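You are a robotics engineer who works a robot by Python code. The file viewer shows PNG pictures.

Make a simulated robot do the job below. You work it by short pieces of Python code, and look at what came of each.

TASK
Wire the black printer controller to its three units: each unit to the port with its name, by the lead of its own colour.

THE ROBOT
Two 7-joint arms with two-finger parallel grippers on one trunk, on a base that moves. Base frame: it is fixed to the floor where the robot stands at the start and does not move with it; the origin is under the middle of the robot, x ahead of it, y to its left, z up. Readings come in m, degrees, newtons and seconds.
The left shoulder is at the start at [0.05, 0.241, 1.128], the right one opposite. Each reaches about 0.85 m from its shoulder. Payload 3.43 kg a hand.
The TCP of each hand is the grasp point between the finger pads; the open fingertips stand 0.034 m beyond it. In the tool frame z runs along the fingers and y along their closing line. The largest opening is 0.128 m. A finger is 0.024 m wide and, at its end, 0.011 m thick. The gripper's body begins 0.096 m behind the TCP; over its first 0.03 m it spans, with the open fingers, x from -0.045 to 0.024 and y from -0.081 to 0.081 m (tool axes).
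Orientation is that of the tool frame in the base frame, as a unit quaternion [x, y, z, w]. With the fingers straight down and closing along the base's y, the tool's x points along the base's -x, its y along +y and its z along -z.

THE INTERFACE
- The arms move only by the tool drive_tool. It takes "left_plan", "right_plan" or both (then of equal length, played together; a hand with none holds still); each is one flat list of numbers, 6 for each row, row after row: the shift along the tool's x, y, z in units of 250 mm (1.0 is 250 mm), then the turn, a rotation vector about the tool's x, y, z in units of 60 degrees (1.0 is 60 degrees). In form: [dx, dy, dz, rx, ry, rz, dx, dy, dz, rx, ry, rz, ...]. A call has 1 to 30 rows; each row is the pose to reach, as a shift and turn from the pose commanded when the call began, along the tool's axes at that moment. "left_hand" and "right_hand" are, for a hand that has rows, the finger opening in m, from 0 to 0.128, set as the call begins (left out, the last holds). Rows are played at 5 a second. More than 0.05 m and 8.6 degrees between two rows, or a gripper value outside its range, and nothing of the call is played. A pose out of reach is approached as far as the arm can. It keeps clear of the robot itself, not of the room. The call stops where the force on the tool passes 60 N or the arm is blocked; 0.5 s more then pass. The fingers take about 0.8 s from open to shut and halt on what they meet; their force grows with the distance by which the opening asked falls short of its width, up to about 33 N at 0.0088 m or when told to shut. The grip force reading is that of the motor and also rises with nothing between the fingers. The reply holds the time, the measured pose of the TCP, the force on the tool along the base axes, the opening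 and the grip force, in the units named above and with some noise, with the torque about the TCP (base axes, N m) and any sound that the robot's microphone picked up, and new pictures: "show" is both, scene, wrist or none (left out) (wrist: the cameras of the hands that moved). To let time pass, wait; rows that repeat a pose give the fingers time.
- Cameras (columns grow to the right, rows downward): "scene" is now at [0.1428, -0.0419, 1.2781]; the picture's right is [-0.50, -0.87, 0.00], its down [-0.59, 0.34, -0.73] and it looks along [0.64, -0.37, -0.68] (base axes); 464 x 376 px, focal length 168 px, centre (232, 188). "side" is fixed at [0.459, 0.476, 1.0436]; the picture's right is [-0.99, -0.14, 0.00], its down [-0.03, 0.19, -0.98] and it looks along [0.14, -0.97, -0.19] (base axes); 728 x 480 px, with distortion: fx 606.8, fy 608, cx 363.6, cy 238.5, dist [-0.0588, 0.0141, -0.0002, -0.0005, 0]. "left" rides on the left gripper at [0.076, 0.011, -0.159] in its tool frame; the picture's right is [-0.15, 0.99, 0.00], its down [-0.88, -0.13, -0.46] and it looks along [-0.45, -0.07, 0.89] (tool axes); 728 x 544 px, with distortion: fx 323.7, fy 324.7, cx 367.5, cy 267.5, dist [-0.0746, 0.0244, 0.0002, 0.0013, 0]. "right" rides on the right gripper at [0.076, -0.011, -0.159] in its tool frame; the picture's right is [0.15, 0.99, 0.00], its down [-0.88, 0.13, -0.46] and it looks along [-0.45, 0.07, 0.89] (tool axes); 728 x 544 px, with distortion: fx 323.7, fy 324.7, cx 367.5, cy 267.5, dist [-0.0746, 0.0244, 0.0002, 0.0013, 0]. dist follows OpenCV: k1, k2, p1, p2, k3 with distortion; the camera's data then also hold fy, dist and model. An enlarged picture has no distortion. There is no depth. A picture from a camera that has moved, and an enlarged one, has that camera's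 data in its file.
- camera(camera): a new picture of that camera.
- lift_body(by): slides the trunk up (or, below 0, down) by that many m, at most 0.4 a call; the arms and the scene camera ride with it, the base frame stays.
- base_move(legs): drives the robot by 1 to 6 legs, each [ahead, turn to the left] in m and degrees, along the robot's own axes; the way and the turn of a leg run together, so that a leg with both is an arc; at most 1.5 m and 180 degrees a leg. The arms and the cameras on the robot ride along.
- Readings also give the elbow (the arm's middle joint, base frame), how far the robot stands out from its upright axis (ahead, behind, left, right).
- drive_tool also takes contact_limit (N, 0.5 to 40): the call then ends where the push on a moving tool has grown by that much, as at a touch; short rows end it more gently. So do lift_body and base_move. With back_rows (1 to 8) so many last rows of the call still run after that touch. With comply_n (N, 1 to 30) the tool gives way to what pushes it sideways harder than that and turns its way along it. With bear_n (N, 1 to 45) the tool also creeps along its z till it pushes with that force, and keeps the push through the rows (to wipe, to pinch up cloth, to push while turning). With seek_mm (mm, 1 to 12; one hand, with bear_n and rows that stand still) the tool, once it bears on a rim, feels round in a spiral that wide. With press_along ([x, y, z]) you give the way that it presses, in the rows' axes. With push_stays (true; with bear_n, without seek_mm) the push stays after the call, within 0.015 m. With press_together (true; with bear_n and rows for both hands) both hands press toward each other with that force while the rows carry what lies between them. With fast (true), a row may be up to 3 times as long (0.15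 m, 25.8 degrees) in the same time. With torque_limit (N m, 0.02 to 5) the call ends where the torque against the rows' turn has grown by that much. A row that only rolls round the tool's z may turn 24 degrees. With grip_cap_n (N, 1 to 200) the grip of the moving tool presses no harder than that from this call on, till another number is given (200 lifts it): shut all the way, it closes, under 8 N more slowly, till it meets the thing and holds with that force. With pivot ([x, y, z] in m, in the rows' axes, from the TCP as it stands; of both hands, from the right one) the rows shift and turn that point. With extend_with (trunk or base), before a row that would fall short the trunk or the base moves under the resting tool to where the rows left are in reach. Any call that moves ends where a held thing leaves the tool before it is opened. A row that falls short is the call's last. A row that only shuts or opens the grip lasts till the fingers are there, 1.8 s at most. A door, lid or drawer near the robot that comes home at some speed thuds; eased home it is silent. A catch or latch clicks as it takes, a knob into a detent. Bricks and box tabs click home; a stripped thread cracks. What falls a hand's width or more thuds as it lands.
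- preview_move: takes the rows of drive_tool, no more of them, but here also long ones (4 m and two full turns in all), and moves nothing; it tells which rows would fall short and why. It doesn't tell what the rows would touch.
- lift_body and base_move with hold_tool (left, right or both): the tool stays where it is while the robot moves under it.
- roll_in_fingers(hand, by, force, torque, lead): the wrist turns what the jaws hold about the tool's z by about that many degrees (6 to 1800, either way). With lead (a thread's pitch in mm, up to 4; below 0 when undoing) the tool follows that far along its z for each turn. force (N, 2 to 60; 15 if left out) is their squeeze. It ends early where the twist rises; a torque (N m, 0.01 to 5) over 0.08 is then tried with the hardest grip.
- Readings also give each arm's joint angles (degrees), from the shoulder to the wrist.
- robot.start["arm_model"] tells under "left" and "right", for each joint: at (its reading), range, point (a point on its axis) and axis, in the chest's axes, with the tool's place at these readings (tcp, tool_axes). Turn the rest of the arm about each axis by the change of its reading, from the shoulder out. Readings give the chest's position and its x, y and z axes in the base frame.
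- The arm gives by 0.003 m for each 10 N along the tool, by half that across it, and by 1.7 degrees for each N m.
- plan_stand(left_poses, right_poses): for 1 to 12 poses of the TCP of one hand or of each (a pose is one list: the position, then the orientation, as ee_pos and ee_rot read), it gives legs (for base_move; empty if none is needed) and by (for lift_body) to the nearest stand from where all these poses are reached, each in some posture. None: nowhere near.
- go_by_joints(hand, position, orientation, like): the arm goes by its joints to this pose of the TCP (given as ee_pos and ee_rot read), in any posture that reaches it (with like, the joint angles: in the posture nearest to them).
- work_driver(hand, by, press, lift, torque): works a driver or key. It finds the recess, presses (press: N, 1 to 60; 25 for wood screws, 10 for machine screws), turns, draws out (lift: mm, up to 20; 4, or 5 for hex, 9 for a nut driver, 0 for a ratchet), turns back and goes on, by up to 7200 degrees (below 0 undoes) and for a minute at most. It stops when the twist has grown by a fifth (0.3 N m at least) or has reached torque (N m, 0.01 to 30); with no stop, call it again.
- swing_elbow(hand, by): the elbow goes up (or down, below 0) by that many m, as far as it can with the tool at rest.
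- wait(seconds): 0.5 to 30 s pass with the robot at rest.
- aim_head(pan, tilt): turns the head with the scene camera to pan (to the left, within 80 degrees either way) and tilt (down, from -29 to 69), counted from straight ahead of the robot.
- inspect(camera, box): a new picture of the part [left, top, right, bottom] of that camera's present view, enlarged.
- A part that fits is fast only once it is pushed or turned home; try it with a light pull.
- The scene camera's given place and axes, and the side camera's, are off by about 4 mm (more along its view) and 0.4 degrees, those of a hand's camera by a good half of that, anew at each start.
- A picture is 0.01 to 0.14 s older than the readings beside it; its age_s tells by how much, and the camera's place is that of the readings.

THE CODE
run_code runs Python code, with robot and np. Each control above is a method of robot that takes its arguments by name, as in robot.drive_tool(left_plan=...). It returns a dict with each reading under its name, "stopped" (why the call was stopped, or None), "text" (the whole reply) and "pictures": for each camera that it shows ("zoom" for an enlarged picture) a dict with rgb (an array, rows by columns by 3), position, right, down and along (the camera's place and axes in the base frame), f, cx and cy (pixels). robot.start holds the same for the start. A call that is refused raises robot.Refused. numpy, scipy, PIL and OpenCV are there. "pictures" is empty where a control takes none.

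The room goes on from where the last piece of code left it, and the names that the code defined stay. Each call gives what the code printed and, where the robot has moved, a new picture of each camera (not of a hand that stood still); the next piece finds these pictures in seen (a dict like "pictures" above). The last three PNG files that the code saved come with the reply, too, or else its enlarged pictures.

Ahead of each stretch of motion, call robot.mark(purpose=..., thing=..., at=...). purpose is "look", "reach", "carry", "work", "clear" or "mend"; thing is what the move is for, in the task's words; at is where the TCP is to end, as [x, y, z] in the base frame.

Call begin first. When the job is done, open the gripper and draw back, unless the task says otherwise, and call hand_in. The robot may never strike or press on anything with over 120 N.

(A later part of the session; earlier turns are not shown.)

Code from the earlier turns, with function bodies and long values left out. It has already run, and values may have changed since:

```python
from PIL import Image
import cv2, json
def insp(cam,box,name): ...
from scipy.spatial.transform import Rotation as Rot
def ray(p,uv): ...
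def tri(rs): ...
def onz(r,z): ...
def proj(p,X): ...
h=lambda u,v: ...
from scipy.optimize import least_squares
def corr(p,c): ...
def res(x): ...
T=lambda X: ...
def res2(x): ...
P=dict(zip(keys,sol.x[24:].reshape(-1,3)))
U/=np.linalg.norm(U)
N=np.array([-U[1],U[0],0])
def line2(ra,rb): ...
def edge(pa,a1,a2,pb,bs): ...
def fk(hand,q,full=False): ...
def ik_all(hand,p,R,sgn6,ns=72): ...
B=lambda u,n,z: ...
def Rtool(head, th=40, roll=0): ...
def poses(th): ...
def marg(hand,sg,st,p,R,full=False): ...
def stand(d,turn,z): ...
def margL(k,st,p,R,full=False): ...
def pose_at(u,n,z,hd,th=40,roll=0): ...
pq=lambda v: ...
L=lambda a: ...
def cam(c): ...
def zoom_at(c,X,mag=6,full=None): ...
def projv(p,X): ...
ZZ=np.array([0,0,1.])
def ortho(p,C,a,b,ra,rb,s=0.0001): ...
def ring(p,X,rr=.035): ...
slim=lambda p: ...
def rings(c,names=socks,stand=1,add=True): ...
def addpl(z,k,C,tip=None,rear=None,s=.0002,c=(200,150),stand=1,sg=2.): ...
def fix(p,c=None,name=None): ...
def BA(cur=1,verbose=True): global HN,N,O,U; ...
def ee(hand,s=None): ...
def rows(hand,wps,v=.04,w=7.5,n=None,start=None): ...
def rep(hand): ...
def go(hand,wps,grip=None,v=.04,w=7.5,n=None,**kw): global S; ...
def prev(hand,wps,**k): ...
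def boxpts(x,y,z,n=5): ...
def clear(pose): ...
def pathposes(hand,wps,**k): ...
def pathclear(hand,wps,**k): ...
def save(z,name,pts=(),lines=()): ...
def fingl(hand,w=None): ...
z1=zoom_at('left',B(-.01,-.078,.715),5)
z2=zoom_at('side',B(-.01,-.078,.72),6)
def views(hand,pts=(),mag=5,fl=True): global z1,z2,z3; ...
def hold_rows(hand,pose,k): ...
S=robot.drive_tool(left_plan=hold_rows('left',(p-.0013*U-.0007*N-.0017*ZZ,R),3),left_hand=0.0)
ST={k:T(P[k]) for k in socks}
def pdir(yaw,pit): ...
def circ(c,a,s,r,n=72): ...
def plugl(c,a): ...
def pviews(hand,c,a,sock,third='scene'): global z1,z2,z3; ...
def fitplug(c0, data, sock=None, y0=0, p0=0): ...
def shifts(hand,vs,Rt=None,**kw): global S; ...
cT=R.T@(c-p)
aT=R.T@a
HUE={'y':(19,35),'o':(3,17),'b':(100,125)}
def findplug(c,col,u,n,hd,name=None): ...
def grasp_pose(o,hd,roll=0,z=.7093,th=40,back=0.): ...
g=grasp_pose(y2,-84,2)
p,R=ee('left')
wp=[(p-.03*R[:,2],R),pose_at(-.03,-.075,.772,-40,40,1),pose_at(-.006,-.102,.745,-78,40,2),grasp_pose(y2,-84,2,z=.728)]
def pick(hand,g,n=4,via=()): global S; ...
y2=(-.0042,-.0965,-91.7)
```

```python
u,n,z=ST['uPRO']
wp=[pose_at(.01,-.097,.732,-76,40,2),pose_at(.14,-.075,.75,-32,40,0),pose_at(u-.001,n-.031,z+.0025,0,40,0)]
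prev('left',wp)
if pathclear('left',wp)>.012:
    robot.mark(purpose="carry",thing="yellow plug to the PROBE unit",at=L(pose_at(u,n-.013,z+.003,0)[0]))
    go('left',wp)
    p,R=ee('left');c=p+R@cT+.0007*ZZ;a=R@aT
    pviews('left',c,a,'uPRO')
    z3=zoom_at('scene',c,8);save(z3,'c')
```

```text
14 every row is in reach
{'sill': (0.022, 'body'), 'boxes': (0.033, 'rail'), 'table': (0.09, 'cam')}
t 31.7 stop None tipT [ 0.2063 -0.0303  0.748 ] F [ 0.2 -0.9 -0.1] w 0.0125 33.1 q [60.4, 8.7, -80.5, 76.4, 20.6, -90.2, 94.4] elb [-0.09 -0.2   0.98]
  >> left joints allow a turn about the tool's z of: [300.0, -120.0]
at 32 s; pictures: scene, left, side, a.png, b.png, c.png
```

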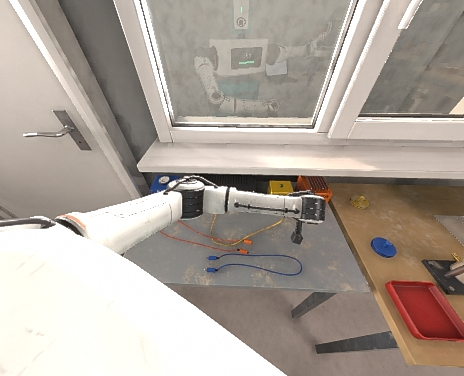

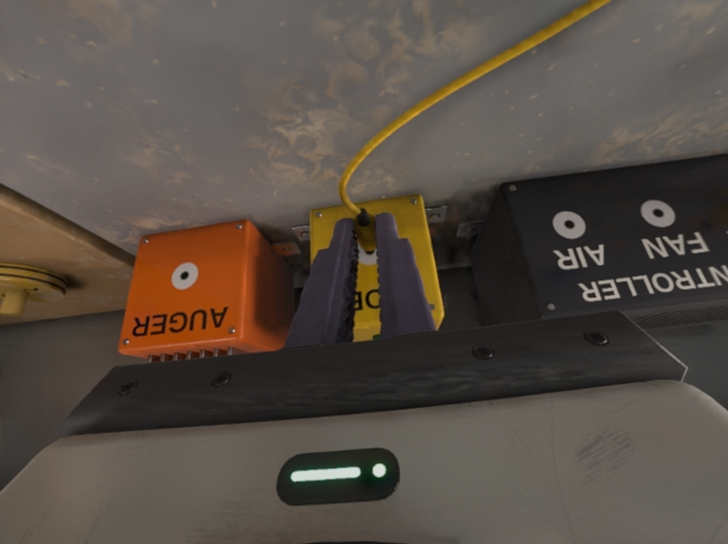

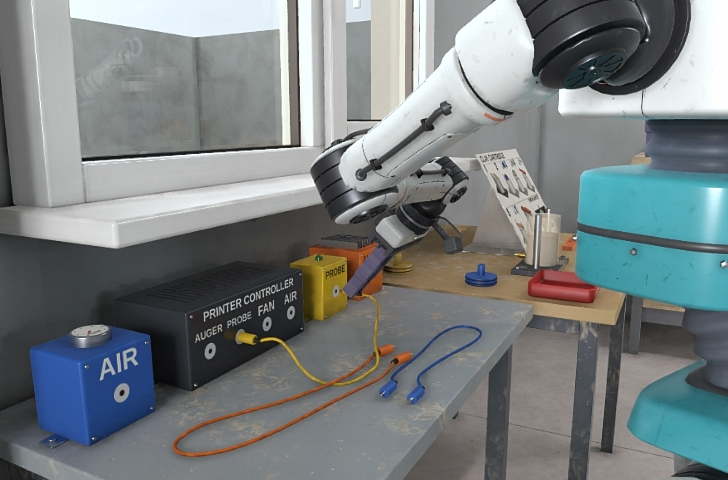

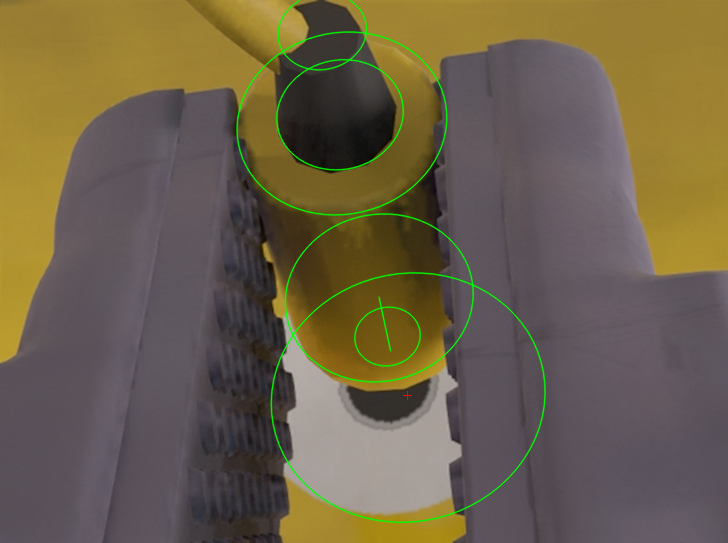

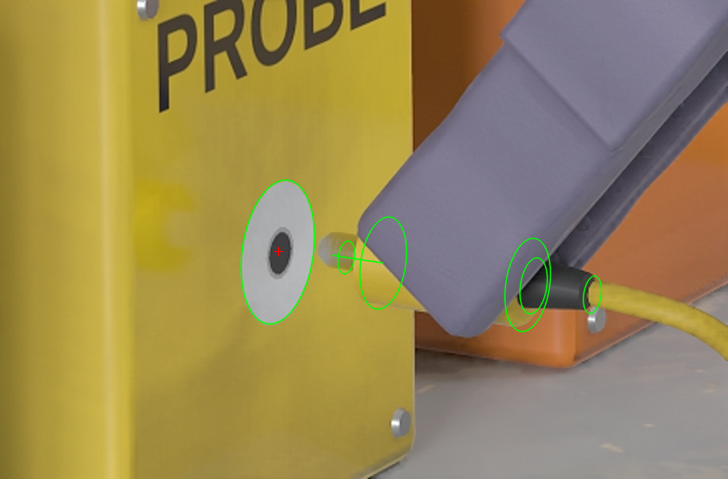

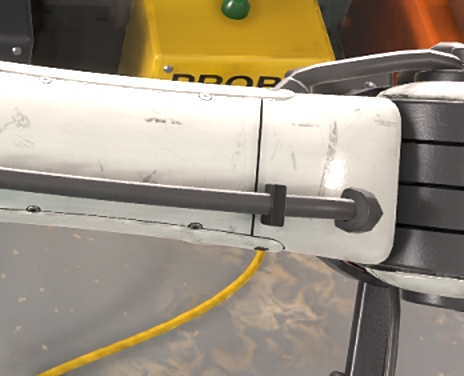

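```python
c1,a1=fitplug(c,[(z1,(388.5,387),{'front':[(300,350),(325,374),(350,386),(385,391),(418,383),(445,368)],'back':[(400,48),(430,73),(240,105)],'base':[(283,140),(302,166),(332,173),(365,165),(388,143),(396,110)]},{-.023:(323,33)}),
 (z2,(280,252),{'front':[(356,270)]},{.0195:(335,250),-.023:(590,290)})],'uPRO')
def insert(hand,c1,a1,sock,what,over=.010,lim=26):
    e=P[sock]-(c1+.022*a1);gap=e@N;lat=e-gap*N
    p,R=ee(hand);robot.mark(purpose="work",thing="press the "+what,at=L(p+e+.009*N))
    ds=[gap*.4,gap-.002]+list(np.linspace(gap,gap+.009+over,10))
    shifts(hand,[lat+d*N for d in ds],contact_limit=lim)
    q,R2=ee(hand);dep=((q+.034*R2[:,2])-(p+.034*R[:,2]))@N-gap;print('depth mm',round(dep*1e3,1));return 'snap' in S['text']
def tug(hand,what,extra=.0035):
    F=-np.array(S[hand+'_wrist_force'])@N;p,R=ee(hand);d=F*.00052+extra
    robot.mark(purpose="work",thing="light pull on the "+what,at=L(p))
    shifts(hand,[-d*k*N for k in(.4,.75,1)])
e=T(c1+.022*a1)-ST['uPRO']
if np.hypot(e[0],e[2])<.0025:
    if insert('left',c1,a1,'uPRO','yellow plug into the PROBE unit'):tug('left','yellow plug in the PROBE unit')
    views('left',[P['uPRO']],mag=9,fl=False)
```

```text
centre [ 0.2063 -0.0288  0.7463] yaw,pitch [0.7 2. ] rms 0.9 sd [0.22 0.12 0.14 0.28 0.25]
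pin tip - socket (mm) [-1.38 -8.81  2.25]
at 32 s; pictures: none, as the robot has not moved
```

```python
def insert(hand,c1,a1,sock,what,over=.010,lim=26):
    tip=c1+.022*a1;e=P[sock]-tip;gap=e@N;lat=e-gap*N
    p,R=ee(hand);Rc=Rot.from_rotvec(np.cross(a1,N)).as_matrix();lat=lat+(tip+Rc@(p-tip)-p);tT=R.T@(tip-p)
    robot.mark(purpose="work",thing="press the "+what,at=L(p+lat+(gap+.009)*N))
    ds=[gap*.35,gap-.002]+list(np.linspace(gap,gap+.009+over,10))
    shifts(hand,[lat+d*N for d in ds],Rt=Rc@R,contact_limit=lim)
    q,R2=ee(hand);print('pin tip - socket',((T(q+R2@tT)-T(P[sock]))*1e3).round(1));return 'snap' in S['text']
if insert('left',c1,a1,'uPRO','yellow plug into the PROBE unit'):tug('left','yellow plug in the PROBE unit')
views('left',[P['uPRO']],mag=9,fl=False)
```

```text
t 34.4 stop None tipT [ 0.2075 -0.0114  0.7477] F [ -4.2 -17.5   2. ] w 0.0125 33.3 q [62.4, 9.1, -79.8, 72.3, 25.2, -86.3, 90.4] elb [-0.09 -0.2   0.99]
  >> left joints allow a turn about the tool's z of: [290.0, -120.0]
  >> heard: snap
pin tip - socket [ 0.2 10.   0.9]
t 35.2 stop None tipT [ 0.2057 -0.0118  0.7463] F [ 1.3  3.5 -3.6] w 0.0125 32.9 q [62.0, 9.4, -80.1, 73.6, 23.7, -86.7, 91.5] elb [-0.09 -0.2   0.98]
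  >> left joints allow a turn about the tool's z of: [290.0, -120.0]
at 35 s; pictures: scene, left, side, a.png, b.png, c.png
```

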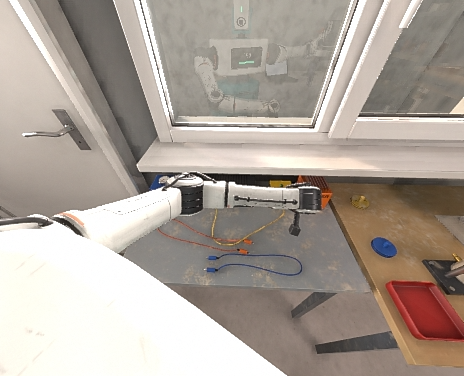

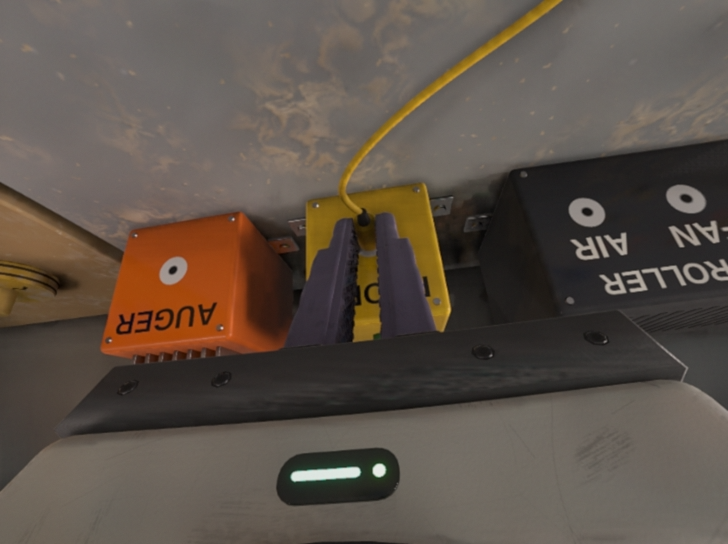

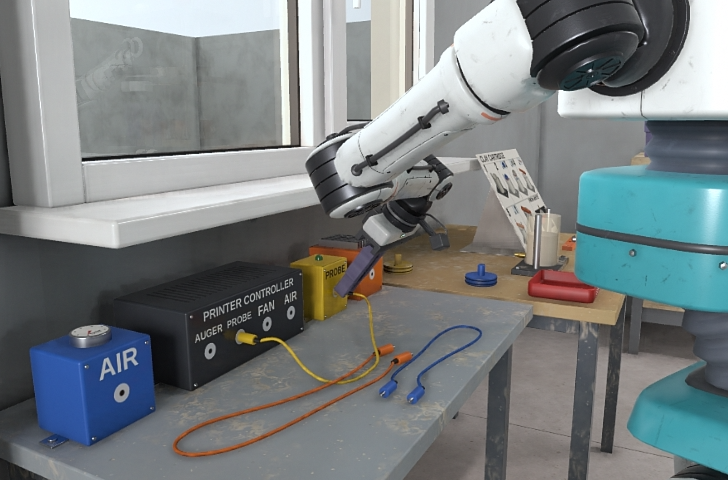

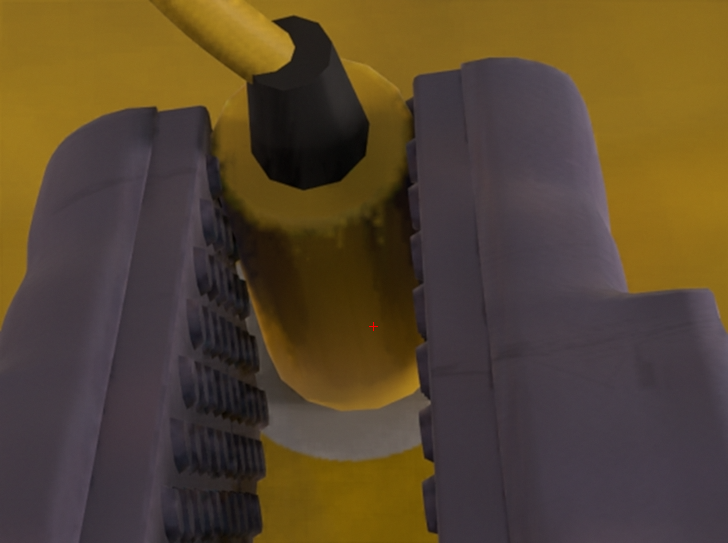

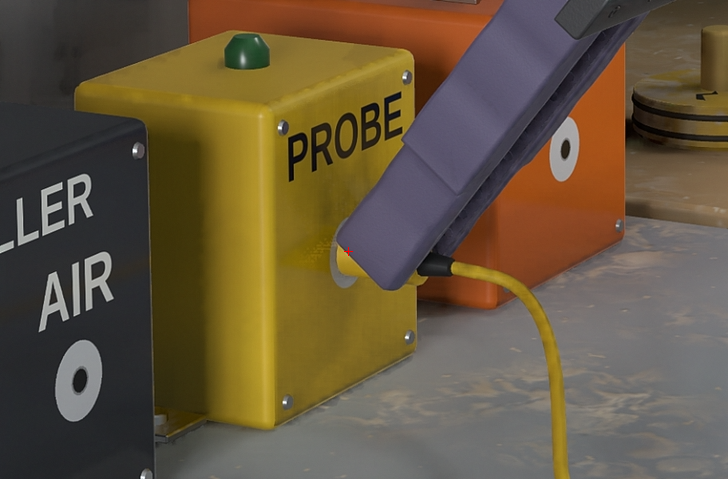

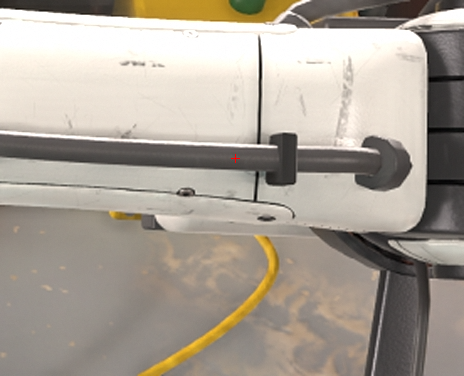

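```python
def topview(c,u,n,ru,rn,name,mag=4,s=.0003,z0=.703):
    z=zoom_at(c,B(u,n,z0),mag);im=ortho(fix(z),B(u,n,z0),U,-N,ru,rn,s).copy()
    for x in np.arange(np.ceil((u-ru)/.05)*.05,u+ru,.05):
        for y in np.arange(np.ceil((n-rn)/.05)*.05,n+rn,.05):
            q=(int((x-u+ru)/s),int((n+rn-y)/s));cv2.drawMarker(im,q,(255,255,255),cv2.MARKER_CROSS,6,1);cv2.putText(im,'%d,%d'%(round(x*100),round(y*100)),(q[0]+3,q[1]-3),0,.33,(255,255,255),1)
    Image.fromarray(im).save(name+'.png');return z
zs=topview('scene',.03,-.18,.13,.09,'a',6)
zd=zoom_at('side',B(.02,-.17,.707),6);save(zd,'b')
zr=topview('right',.06,-.18,.1,.08,'c',7)
o1=findplug('scene','o',.066,-.165,-106);o2=findplug('scene','o',.055,-.2,-106)
```

```text
scene o [   0.0701   -0.1628 -107.8   ] med err 0.18
scene o [   0.054    -0.2003 -107.0138] med err 0.15
at 35 s; pictures: a.png, b.png, c.png
```

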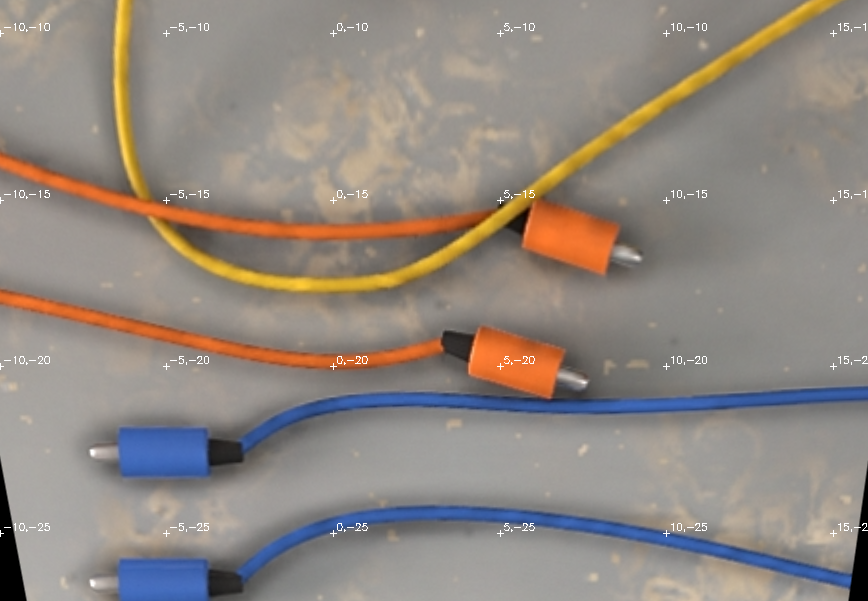

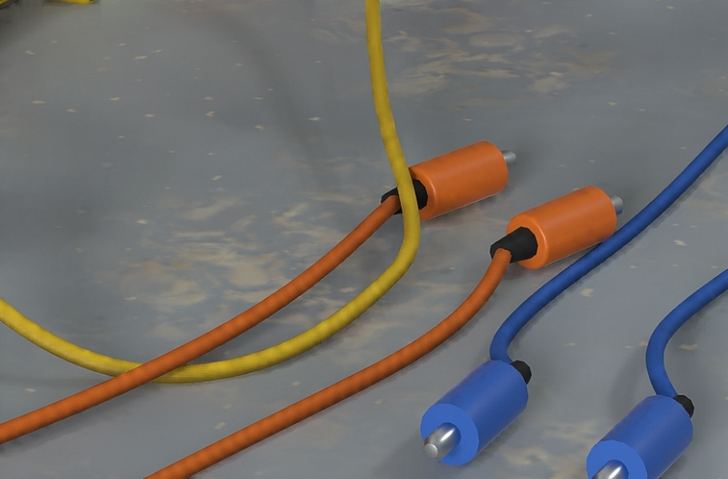

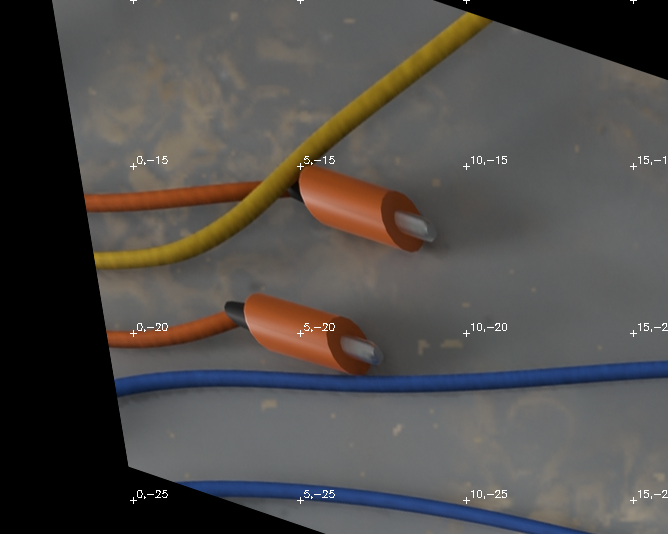

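```python
o1=(.0695,-.163,-107.8)
p,R=ee('left')
hov=grasp_pose(o1,-107,0,z=.732,back=-.016)
wp=[(p-.03*R[:,2],R),pose_at(.16,-.11,.775,-45,40,0),pose_at(.095,-.163,.752,-98,40,0),hov]
prev('left',wp+[grasp_pose(o1,-107)])
if pathclear('left',wp)>.012:
    robot.mark(purpose="clear",thing="yellow plug in the PROBE unit",at=L(wp[0][0]))
    shifts('left',[.0015*N+.0005*U],left_hand=.026)
    robot.mark(purpose="reach",thing="first plug of the orange lead",at=L(grasp_pose(o1,-107)[0]))
    go('left',wp)
    z1=zoom_at('left',B(o1[0],o1[1],.712),4);save(z1,'a',[],plugl(B(o1[0],o1[1],.707),pdir(o1[2],0)))
    topview('scene',.06,-.16,.1,.07,'b',7);save(zoom_at('side',P['uPRO'],8),'c')
```

```text
21 every row is in reach
{'sill': (0.017, 'wrist'), 'boxes': (0.059, 'rail'), 'table': (0.104, 'cam')}
t 36.0 stop None tipT [ 0.2072 -0.013   0.7472] F [-0.1  0.1 -0.4] w 0.0257 0.0 q [62.0, 9.4, -80.0, 73.8, 23.6, -86.9, 91.5] elb [-0.09 -0.2   0.98]
  >> left joints allow a turn about the tool's z of: [290.0, -120.0]
t 40.6 stop None tipT [ 0.0853 -0.1689  0.7326] F [-0.9 -0.8 -0.3] w 0.0257 0.1 q [69.9, 58.8, -100.4, 104.7, 104.9, -34.8, -51.1] elb [-0.35 -0.19  1.06]
  >> left joints allow a turn about the tool's z of: [120.0, -260.0]
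at 41 s; pictures: scene, left, side, a.png, b.png, c.png
```

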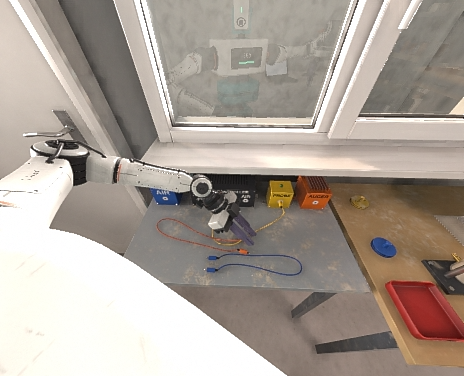

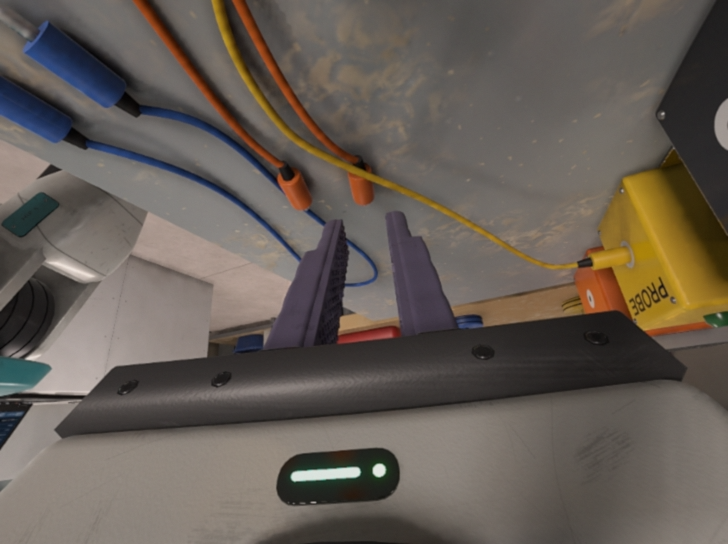

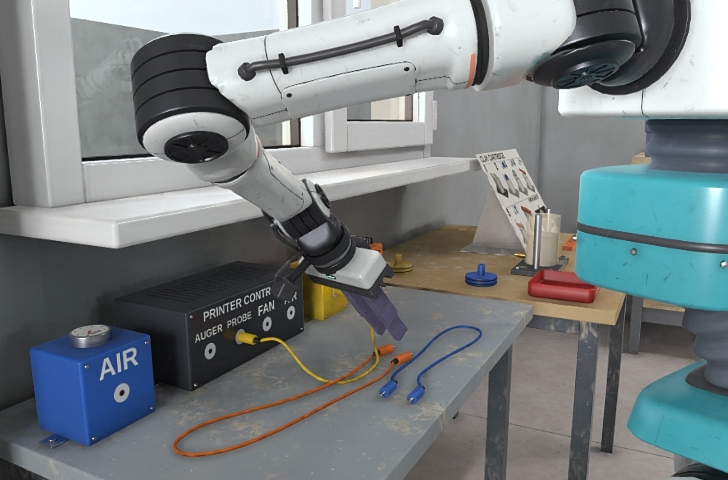

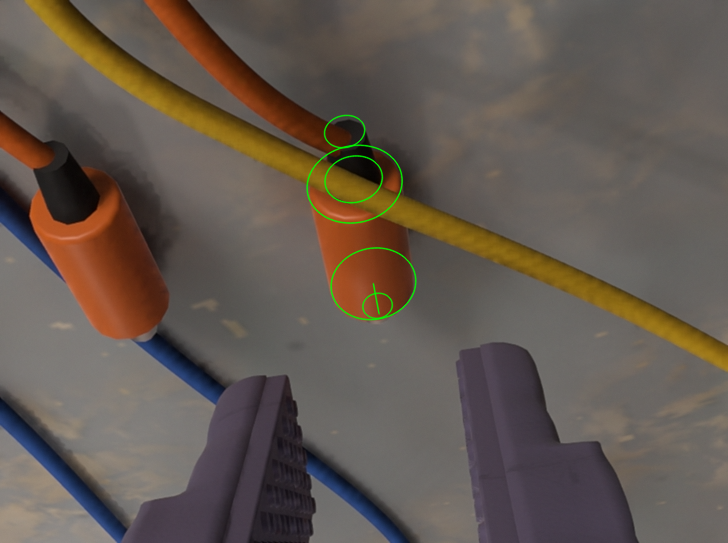

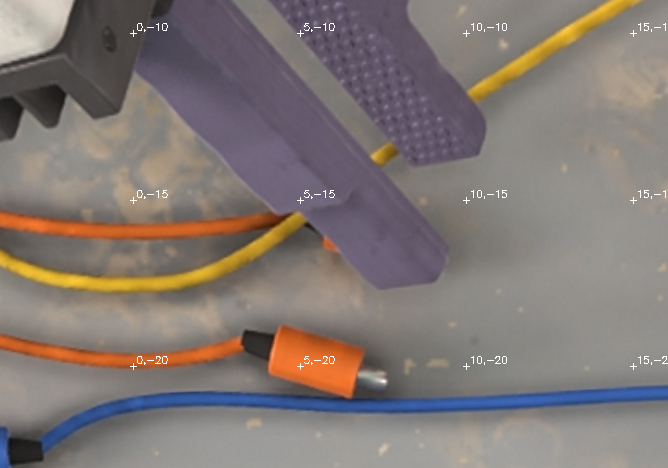

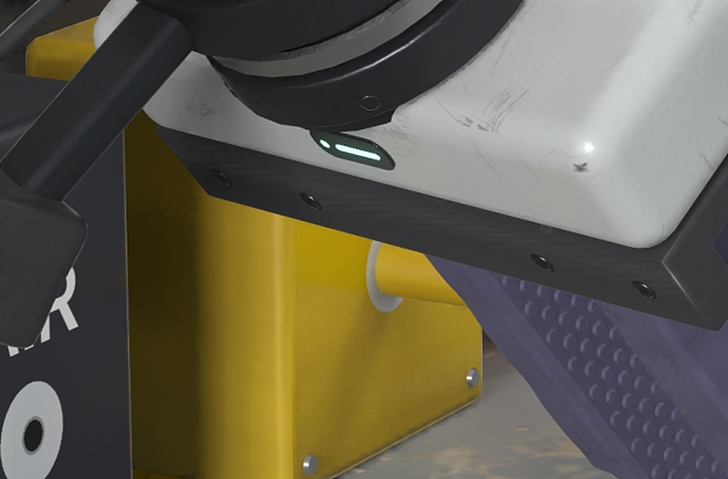

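```python
o1=(.0693,-.1635,-107.8)
g=grasp_pose(o1,-107,0,z=.7093)
go('left',[grasp_pose(o1,-107,0,z=.7115,back=-.015),g],n=7,contact_limit=5)
views('left',mag=4)
```

```text
t 43.2 stop None tipT [ 0.0682 -0.1646  0.7095] F [-0.4  0.2  0.8] w 0.0257 0.3 q [67.5, 59.6, -101.3, 102.1, 107.8, -33.3, -57.4] elb [-0.35 -0.19  1.06]
  >> left joints allow a turn about the tool's z of: [110.0, -270.0]
at 43 s; pictures: scene, left, side, a.png, b.png, c.png
```

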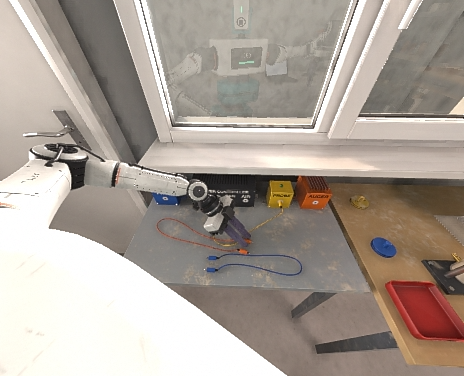

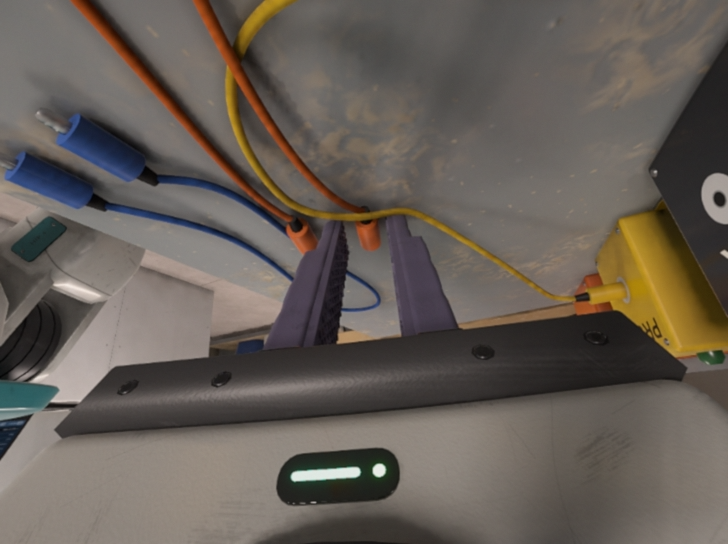

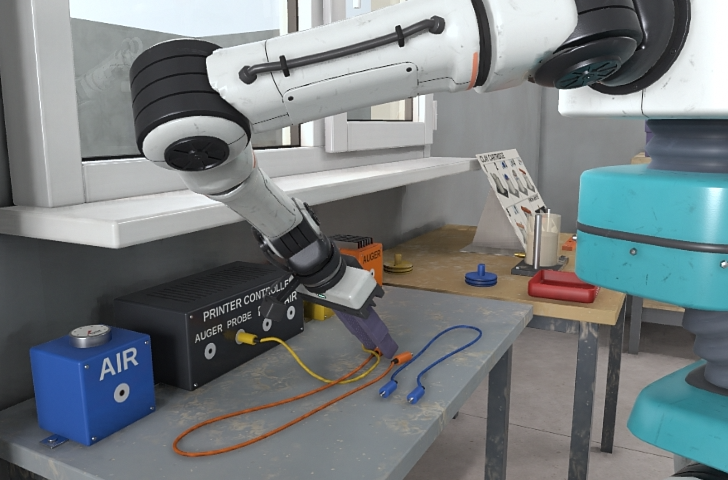

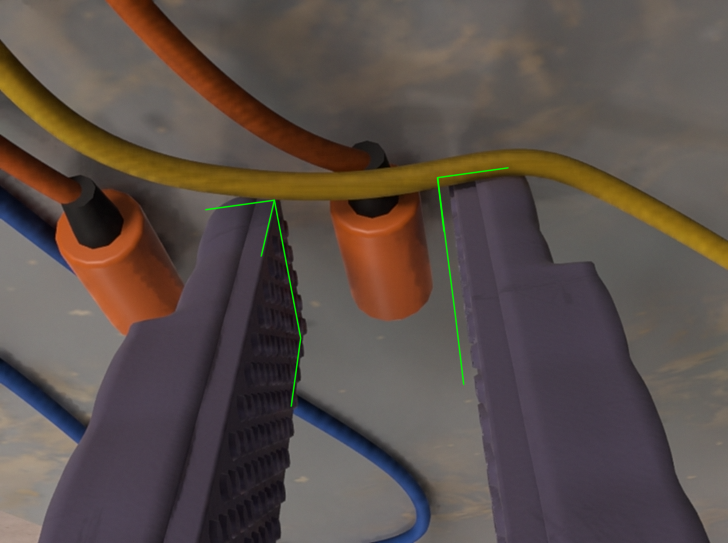

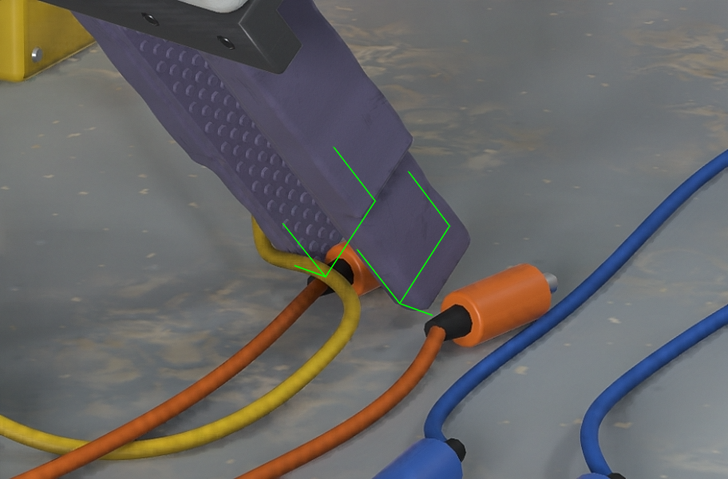

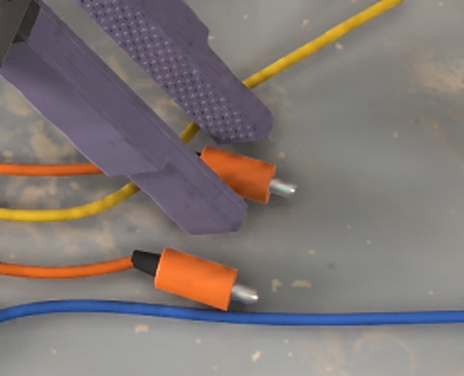

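```python
p,R=ee('left')
shifts('left',[.0018*R[:,1]+.0008*pdir(-107,0)],left_hand=0.0)
u,n,z=ST['uAUG']
def plug_pose(c,hd,th=40,roll=0,cT_=None):
    R=Rtool(hd,th,roll);return c-R@(cT if cT_ is None else cT_),R
cT=np.array([.001,-.0005,.0368])
for ro in(0,-12,-25):
    wp=[pose_at(.085,-.165,.733,-100,40,0),pose_at(.26,-.12,.75,-45,40,ro*.4),plug_pose(B(u,n-.032,z),0,40,ro)]
    prev('left',wp+[plug_pose(B(u,n,z),0,40,ro)]);pathclear('left',wp)
    print(marg('left',-1,(-.005,-.612,-27.5,1.128),*plug_pose(B(u,n-.003,z),0,40,ro),True))
views('left')
```

```text
t 43.9 stop None tipT [ 0.0686 -0.1613  0.7086] F [ 0.3  1.3 -0.4] w 0.0121 33.5 q [67.4, 59.3, -101.1, 101.7, 108.0, -33.3, -57.6] elb [-0.35 -0.2   1.05]
  >> left joints allow a turn about the tool's z of: [110.0, -270.0]
20 left hand would fall short: row 17, 18, 19, 20 (row 17: the arm would meet the robot's body; short by 0.019 m and 4.0 degrees; no clear posture reaches the last pose from here; it does with the base 0.1 m ahead and 0.0 to the left; it does with the tool turned by [-22.0, 8.0, -19.0] degrees about the base axes; with extend_with the robot looks for a place from which the rows are in reach)
{'sill': (0.019, 'wrist'), 'boxes': (0.056, 'rail'), 'table': (0.092, 'cam')}
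None
20 left hand would fall short: row 19, 20 (row 19: the arm would meet the robot's body; short by 0.017 m and 0.0 degrees; the last pose is in reach with the trunk moved by -0.05 m; with extend_with the robot looks for a place from which the rows are in reach)
{'sill': (0.019, 'wrist'), 'boxes': (0.057, 'rail'), 'table': (0.092, 'cam')}
(array([ 70., -19., -92.,  26.,  36., -60.,  96.]), 4, array([ 0.32,  0.12, -0.1 ]))
21 every row is in reach
{'sill': (0.02, 'wrist'), 'boxes': (0.057, 'rail'), 'table': (0.088, 'rail')}
(array([ 67.,  -5., -89.,  49.,  24., -58., 111.]), 18, array([ 0.33,  0.2 , -0.12]))
at 44 s; pictures: scene, left, side, a.png, b.png, c.png
```

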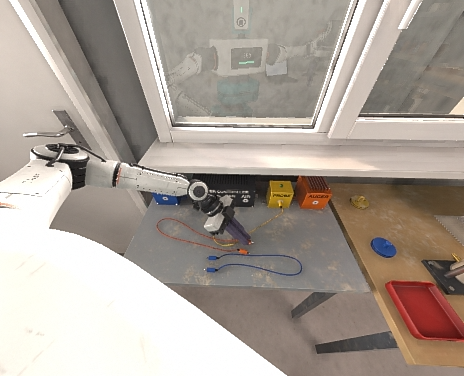

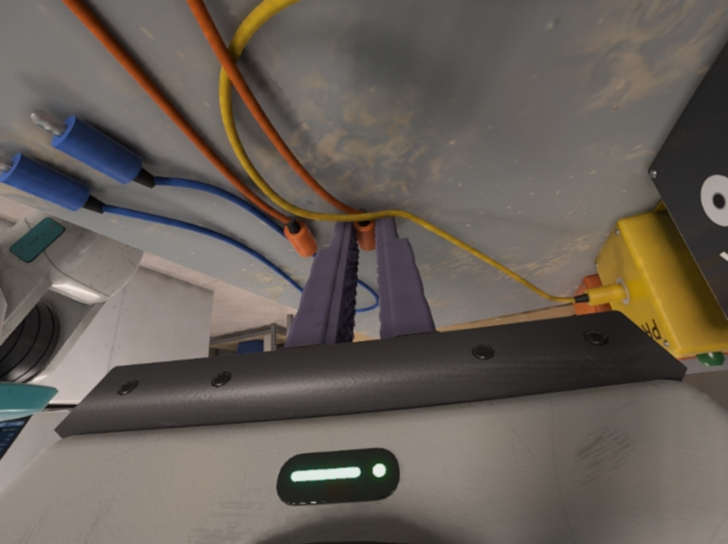

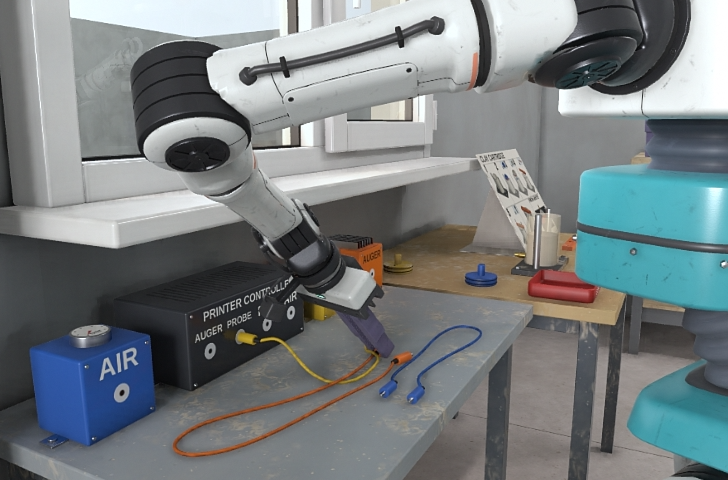

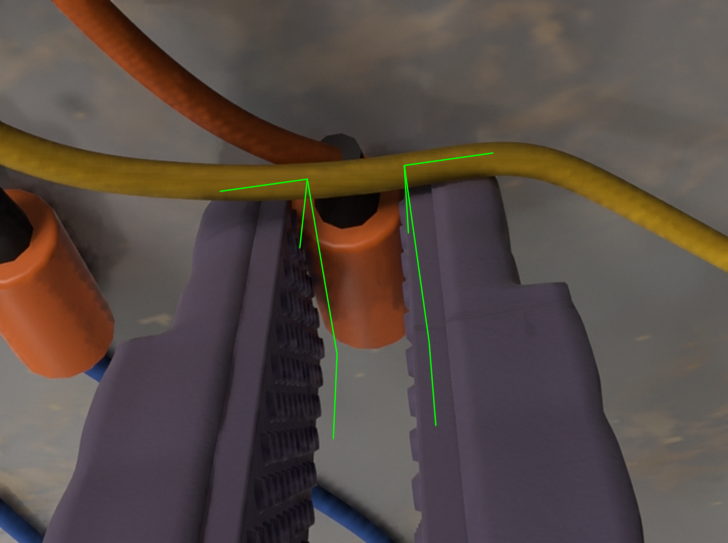

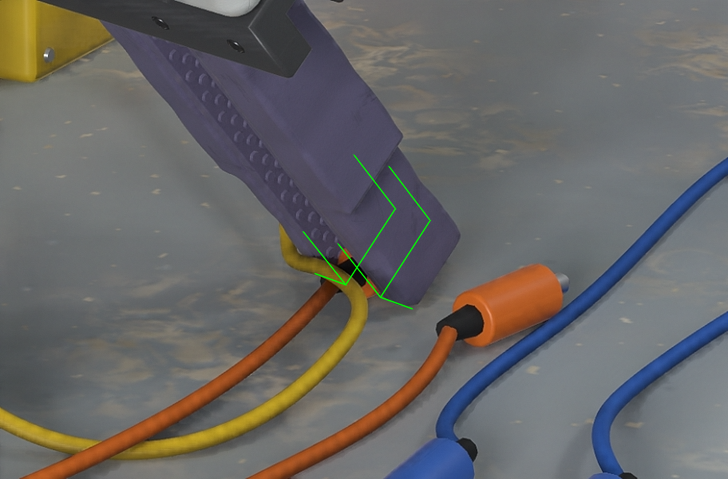

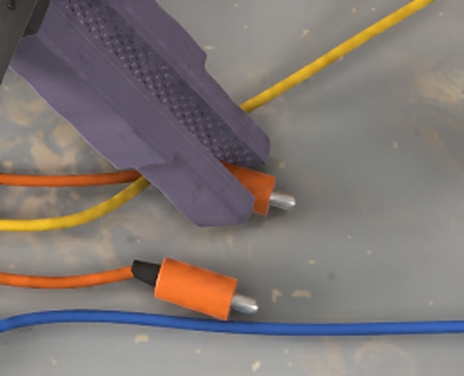

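```python
robot.mark(purpose="carry",thing="orange plug to the AUGER unit",at=L(plug_pose(B(u,n-.013,z),0,40,-25)[0]))
wp=[pose_at(.082,-.164,.722,-104,40,0),pose_at(.15,-.16,.733,-82,40,-2)]
pathclear('left',wp)
go('left',wp,v=.025)
save(zoom_at('side',B(.08,-.16,.71),4),'b')
```

```text
{'sill': (0.02, 'wrist'), 'boxes': (0.058, 'rail'), 'table': (0.094, 'cam')}
t 45.5 stop None tipT [ 0.1512 -0.1593  0.7345] F [ 0.4 -0.2 -0.5] w 0.0121 32.9 q [69.8, 49.8, -101.7, 111.0, 55.1, -31.4, 20.6] elb [-0.3  -0.18  1.05]
  >> left joints allow a turn about the tool's z of: [270.0, -210.0]
at 46 s; pictures: scene, left, side, b.png
```

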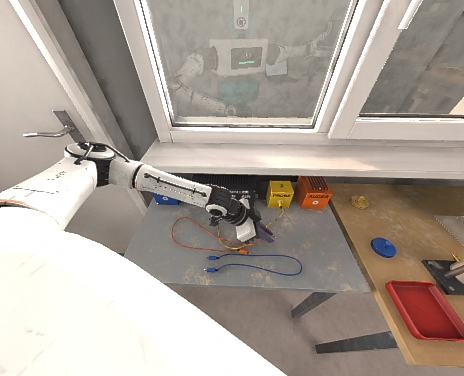

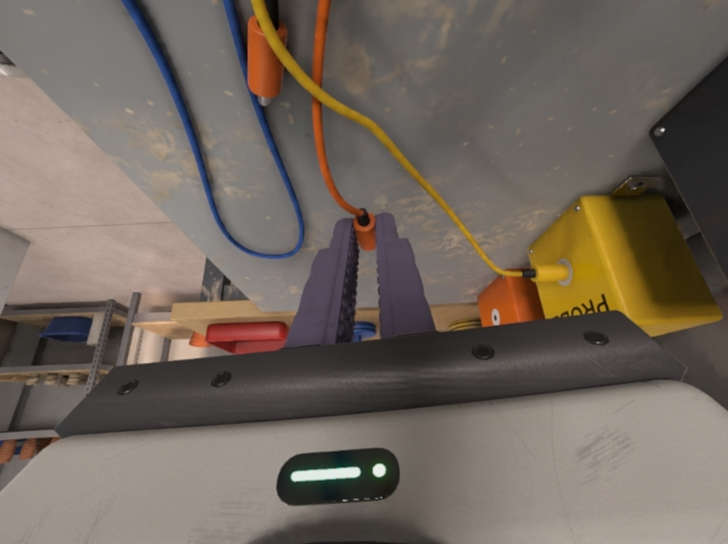

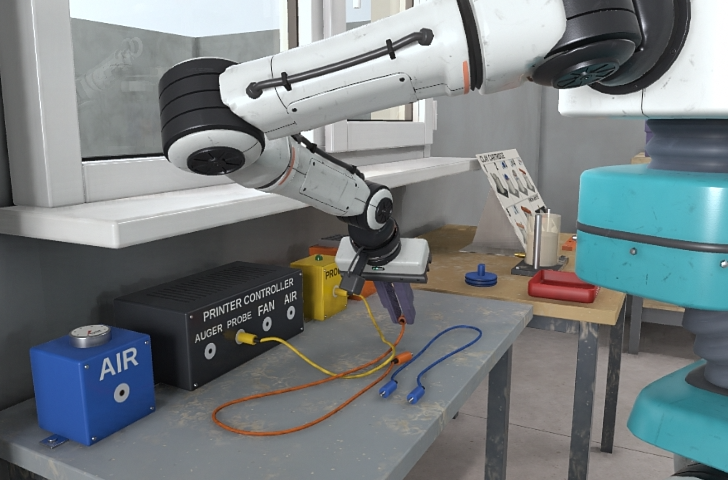

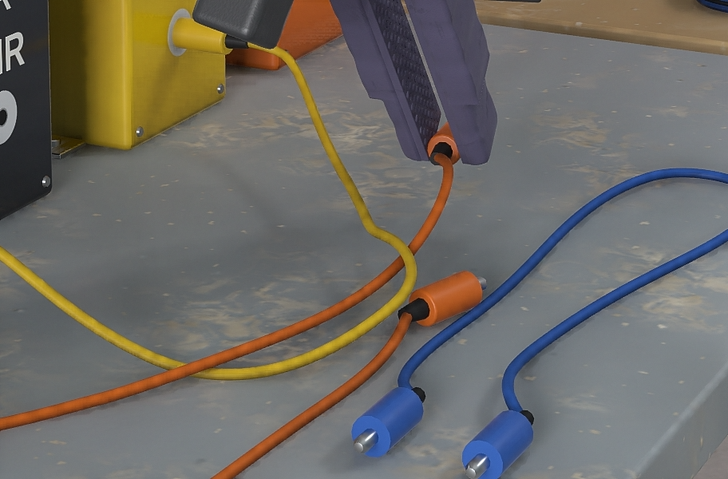

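```python
wp=[pose_at(.275,-.1,.748,-42,40,-13),plug_pose(B(u,n-.032,z),0,40,-25)]
prev('left',wp)
if pathclear('left',wp)>.012:
    go('left',wp)
    p,R=ee('left');c=p+R@cT;a=R@aT
    pviews('left',c,a,'uAUG')
    topview('scene',-.02,-.18,.15,.1,'c',5)
```

```text
15 every row is in reach
{'sill': (0.053, 'body'), 'boxes': (0.083, 'rail'), 'table': (0.088, 'rail')}
t 48.9 stop None tipT [ 0.3479 -0.0338  0.7456] F [-0.2 -0.6  0.5] w 0.0121 33.2 q [56.8, -4.3, -73.9, 57.8, 9.7, -65.5, 106.4] elb [-0.03 -0.25  0.96]
  >> left joints allow a turn about the tool's z of: [310.0, -80.0]
at 49 s; pictures: scene, left, side, a.png, b.png, c.png
```

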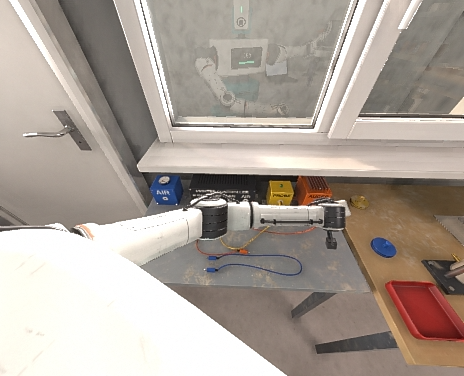

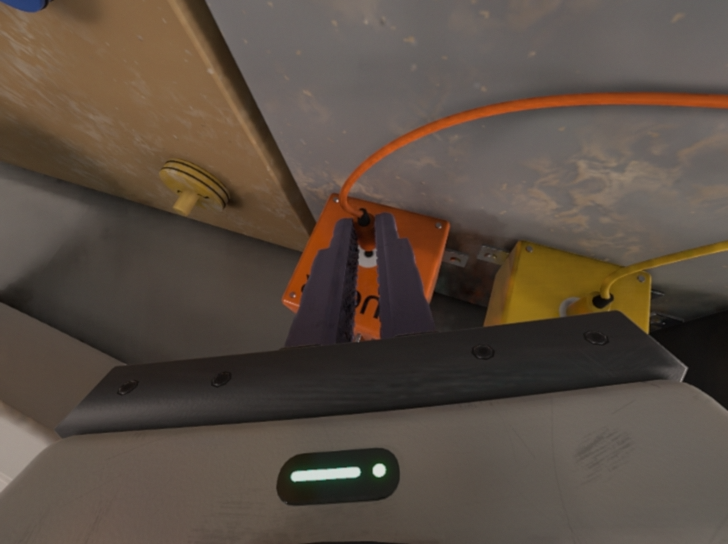

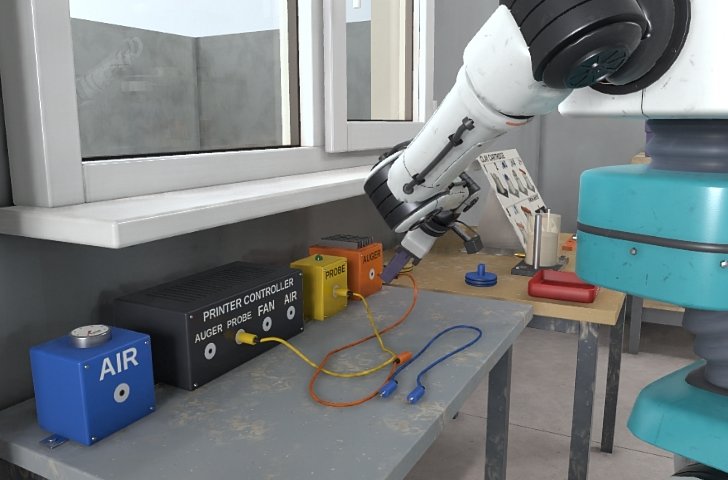

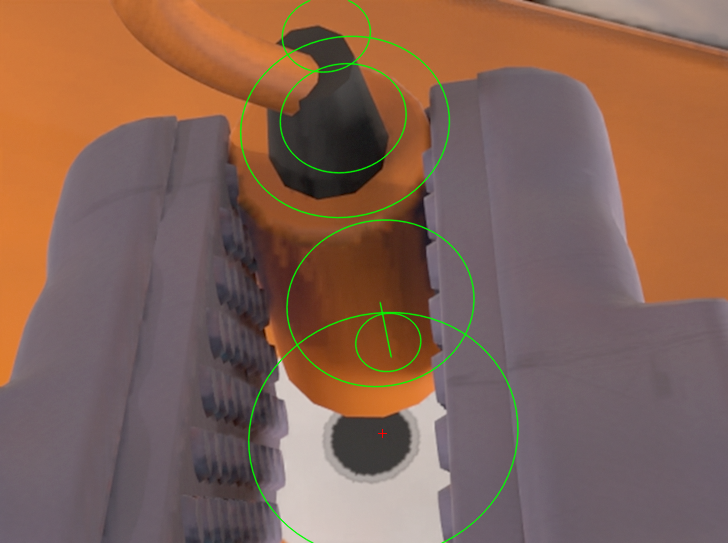

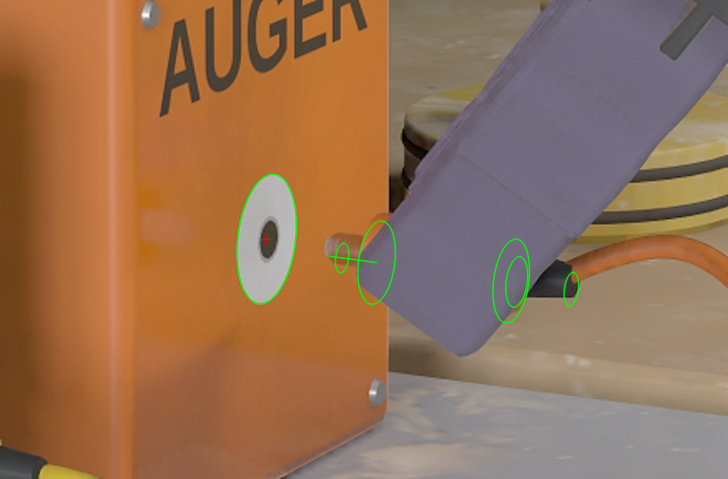

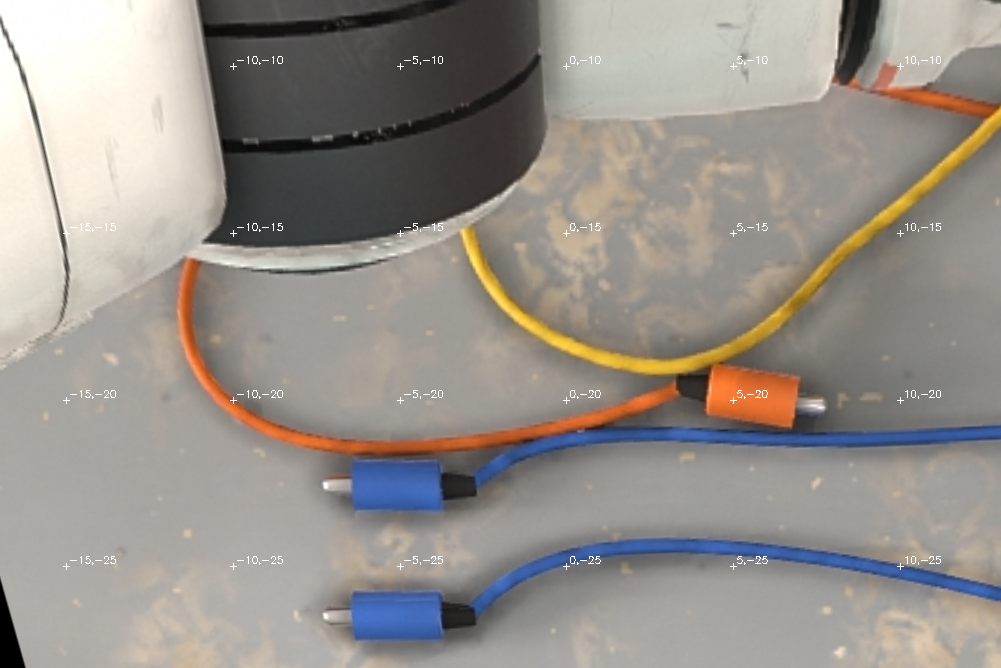

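```python
c1,a1=fitplug(c,[(z1,(371.5,440),{'front':[(285,368),(303,394),(335,412),(375,417),(410,410),(432,392)],'base':[(268,150),(283,183),(315,198),(355,192),(380,170),(388,147)]},{-.023:(316,57)}),
 (z2,(269,239),{'front':[(378,214)]},{.0195:(336,246),-.023:(570,280)})],'uAUG')
print(R.T@(c1-p),R.T@a1)
e=T(c1+.022*a1)-ST['uAUG']
if np.hypot(e[0],e[2])<.004:
    if insert('left',c1,a1,'uAUG','orange plug into the AUGER unit'):tug('left','orange plug in the AUGER unit')
    views('left',[P['uAUG']],mag=9,fl=False)
    save(zoom_at('side',B(.01,-.21,.71),8),'c')
```

```text
centre [ 0.3492 -0.0319  0.7446] yaw,pitch [0.8 1.8] rms 0.76 sd [0.34 0.26 0.18 0.28 0.26]
pin tip - socket (mm) [ -2.52 -11.74   0.5 ]
[-0.0005 -0.0007  0.0364] [-0.7878 -0.0011  0.6159]
t 51.6 stop None tipT [ 0.3515 -0.0111  0.7452] F [ -5.8 -16.    2.2] w 0.012 33.6 q [58.8, -5.1, -71.0, 50.9, 15.4, -60.3, 99.8] elb [-0.03 -0.24  0.98]
  >> left joints allow a turn about the tool's z of: [300.0, -90.0]
  >> heard: snap
pin tip - socket [ 1.5 10.9 -1.1]
t 52.4 stop None tipT [ 0.3511 -0.0103  0.7466] F [ 1.   1.3 -3. ] w 0.012 33.3 q [59.4, -4.9, -73.1, 51.8, 15.1, -61.0, 102.0] elb [-0.03 -0.24  0.98]
  >> left joints allow a turn about the tool's z of: [310.0, -90.0]
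at 52 s; pictures: scene, left, side, a.png, b.png, c.png
```

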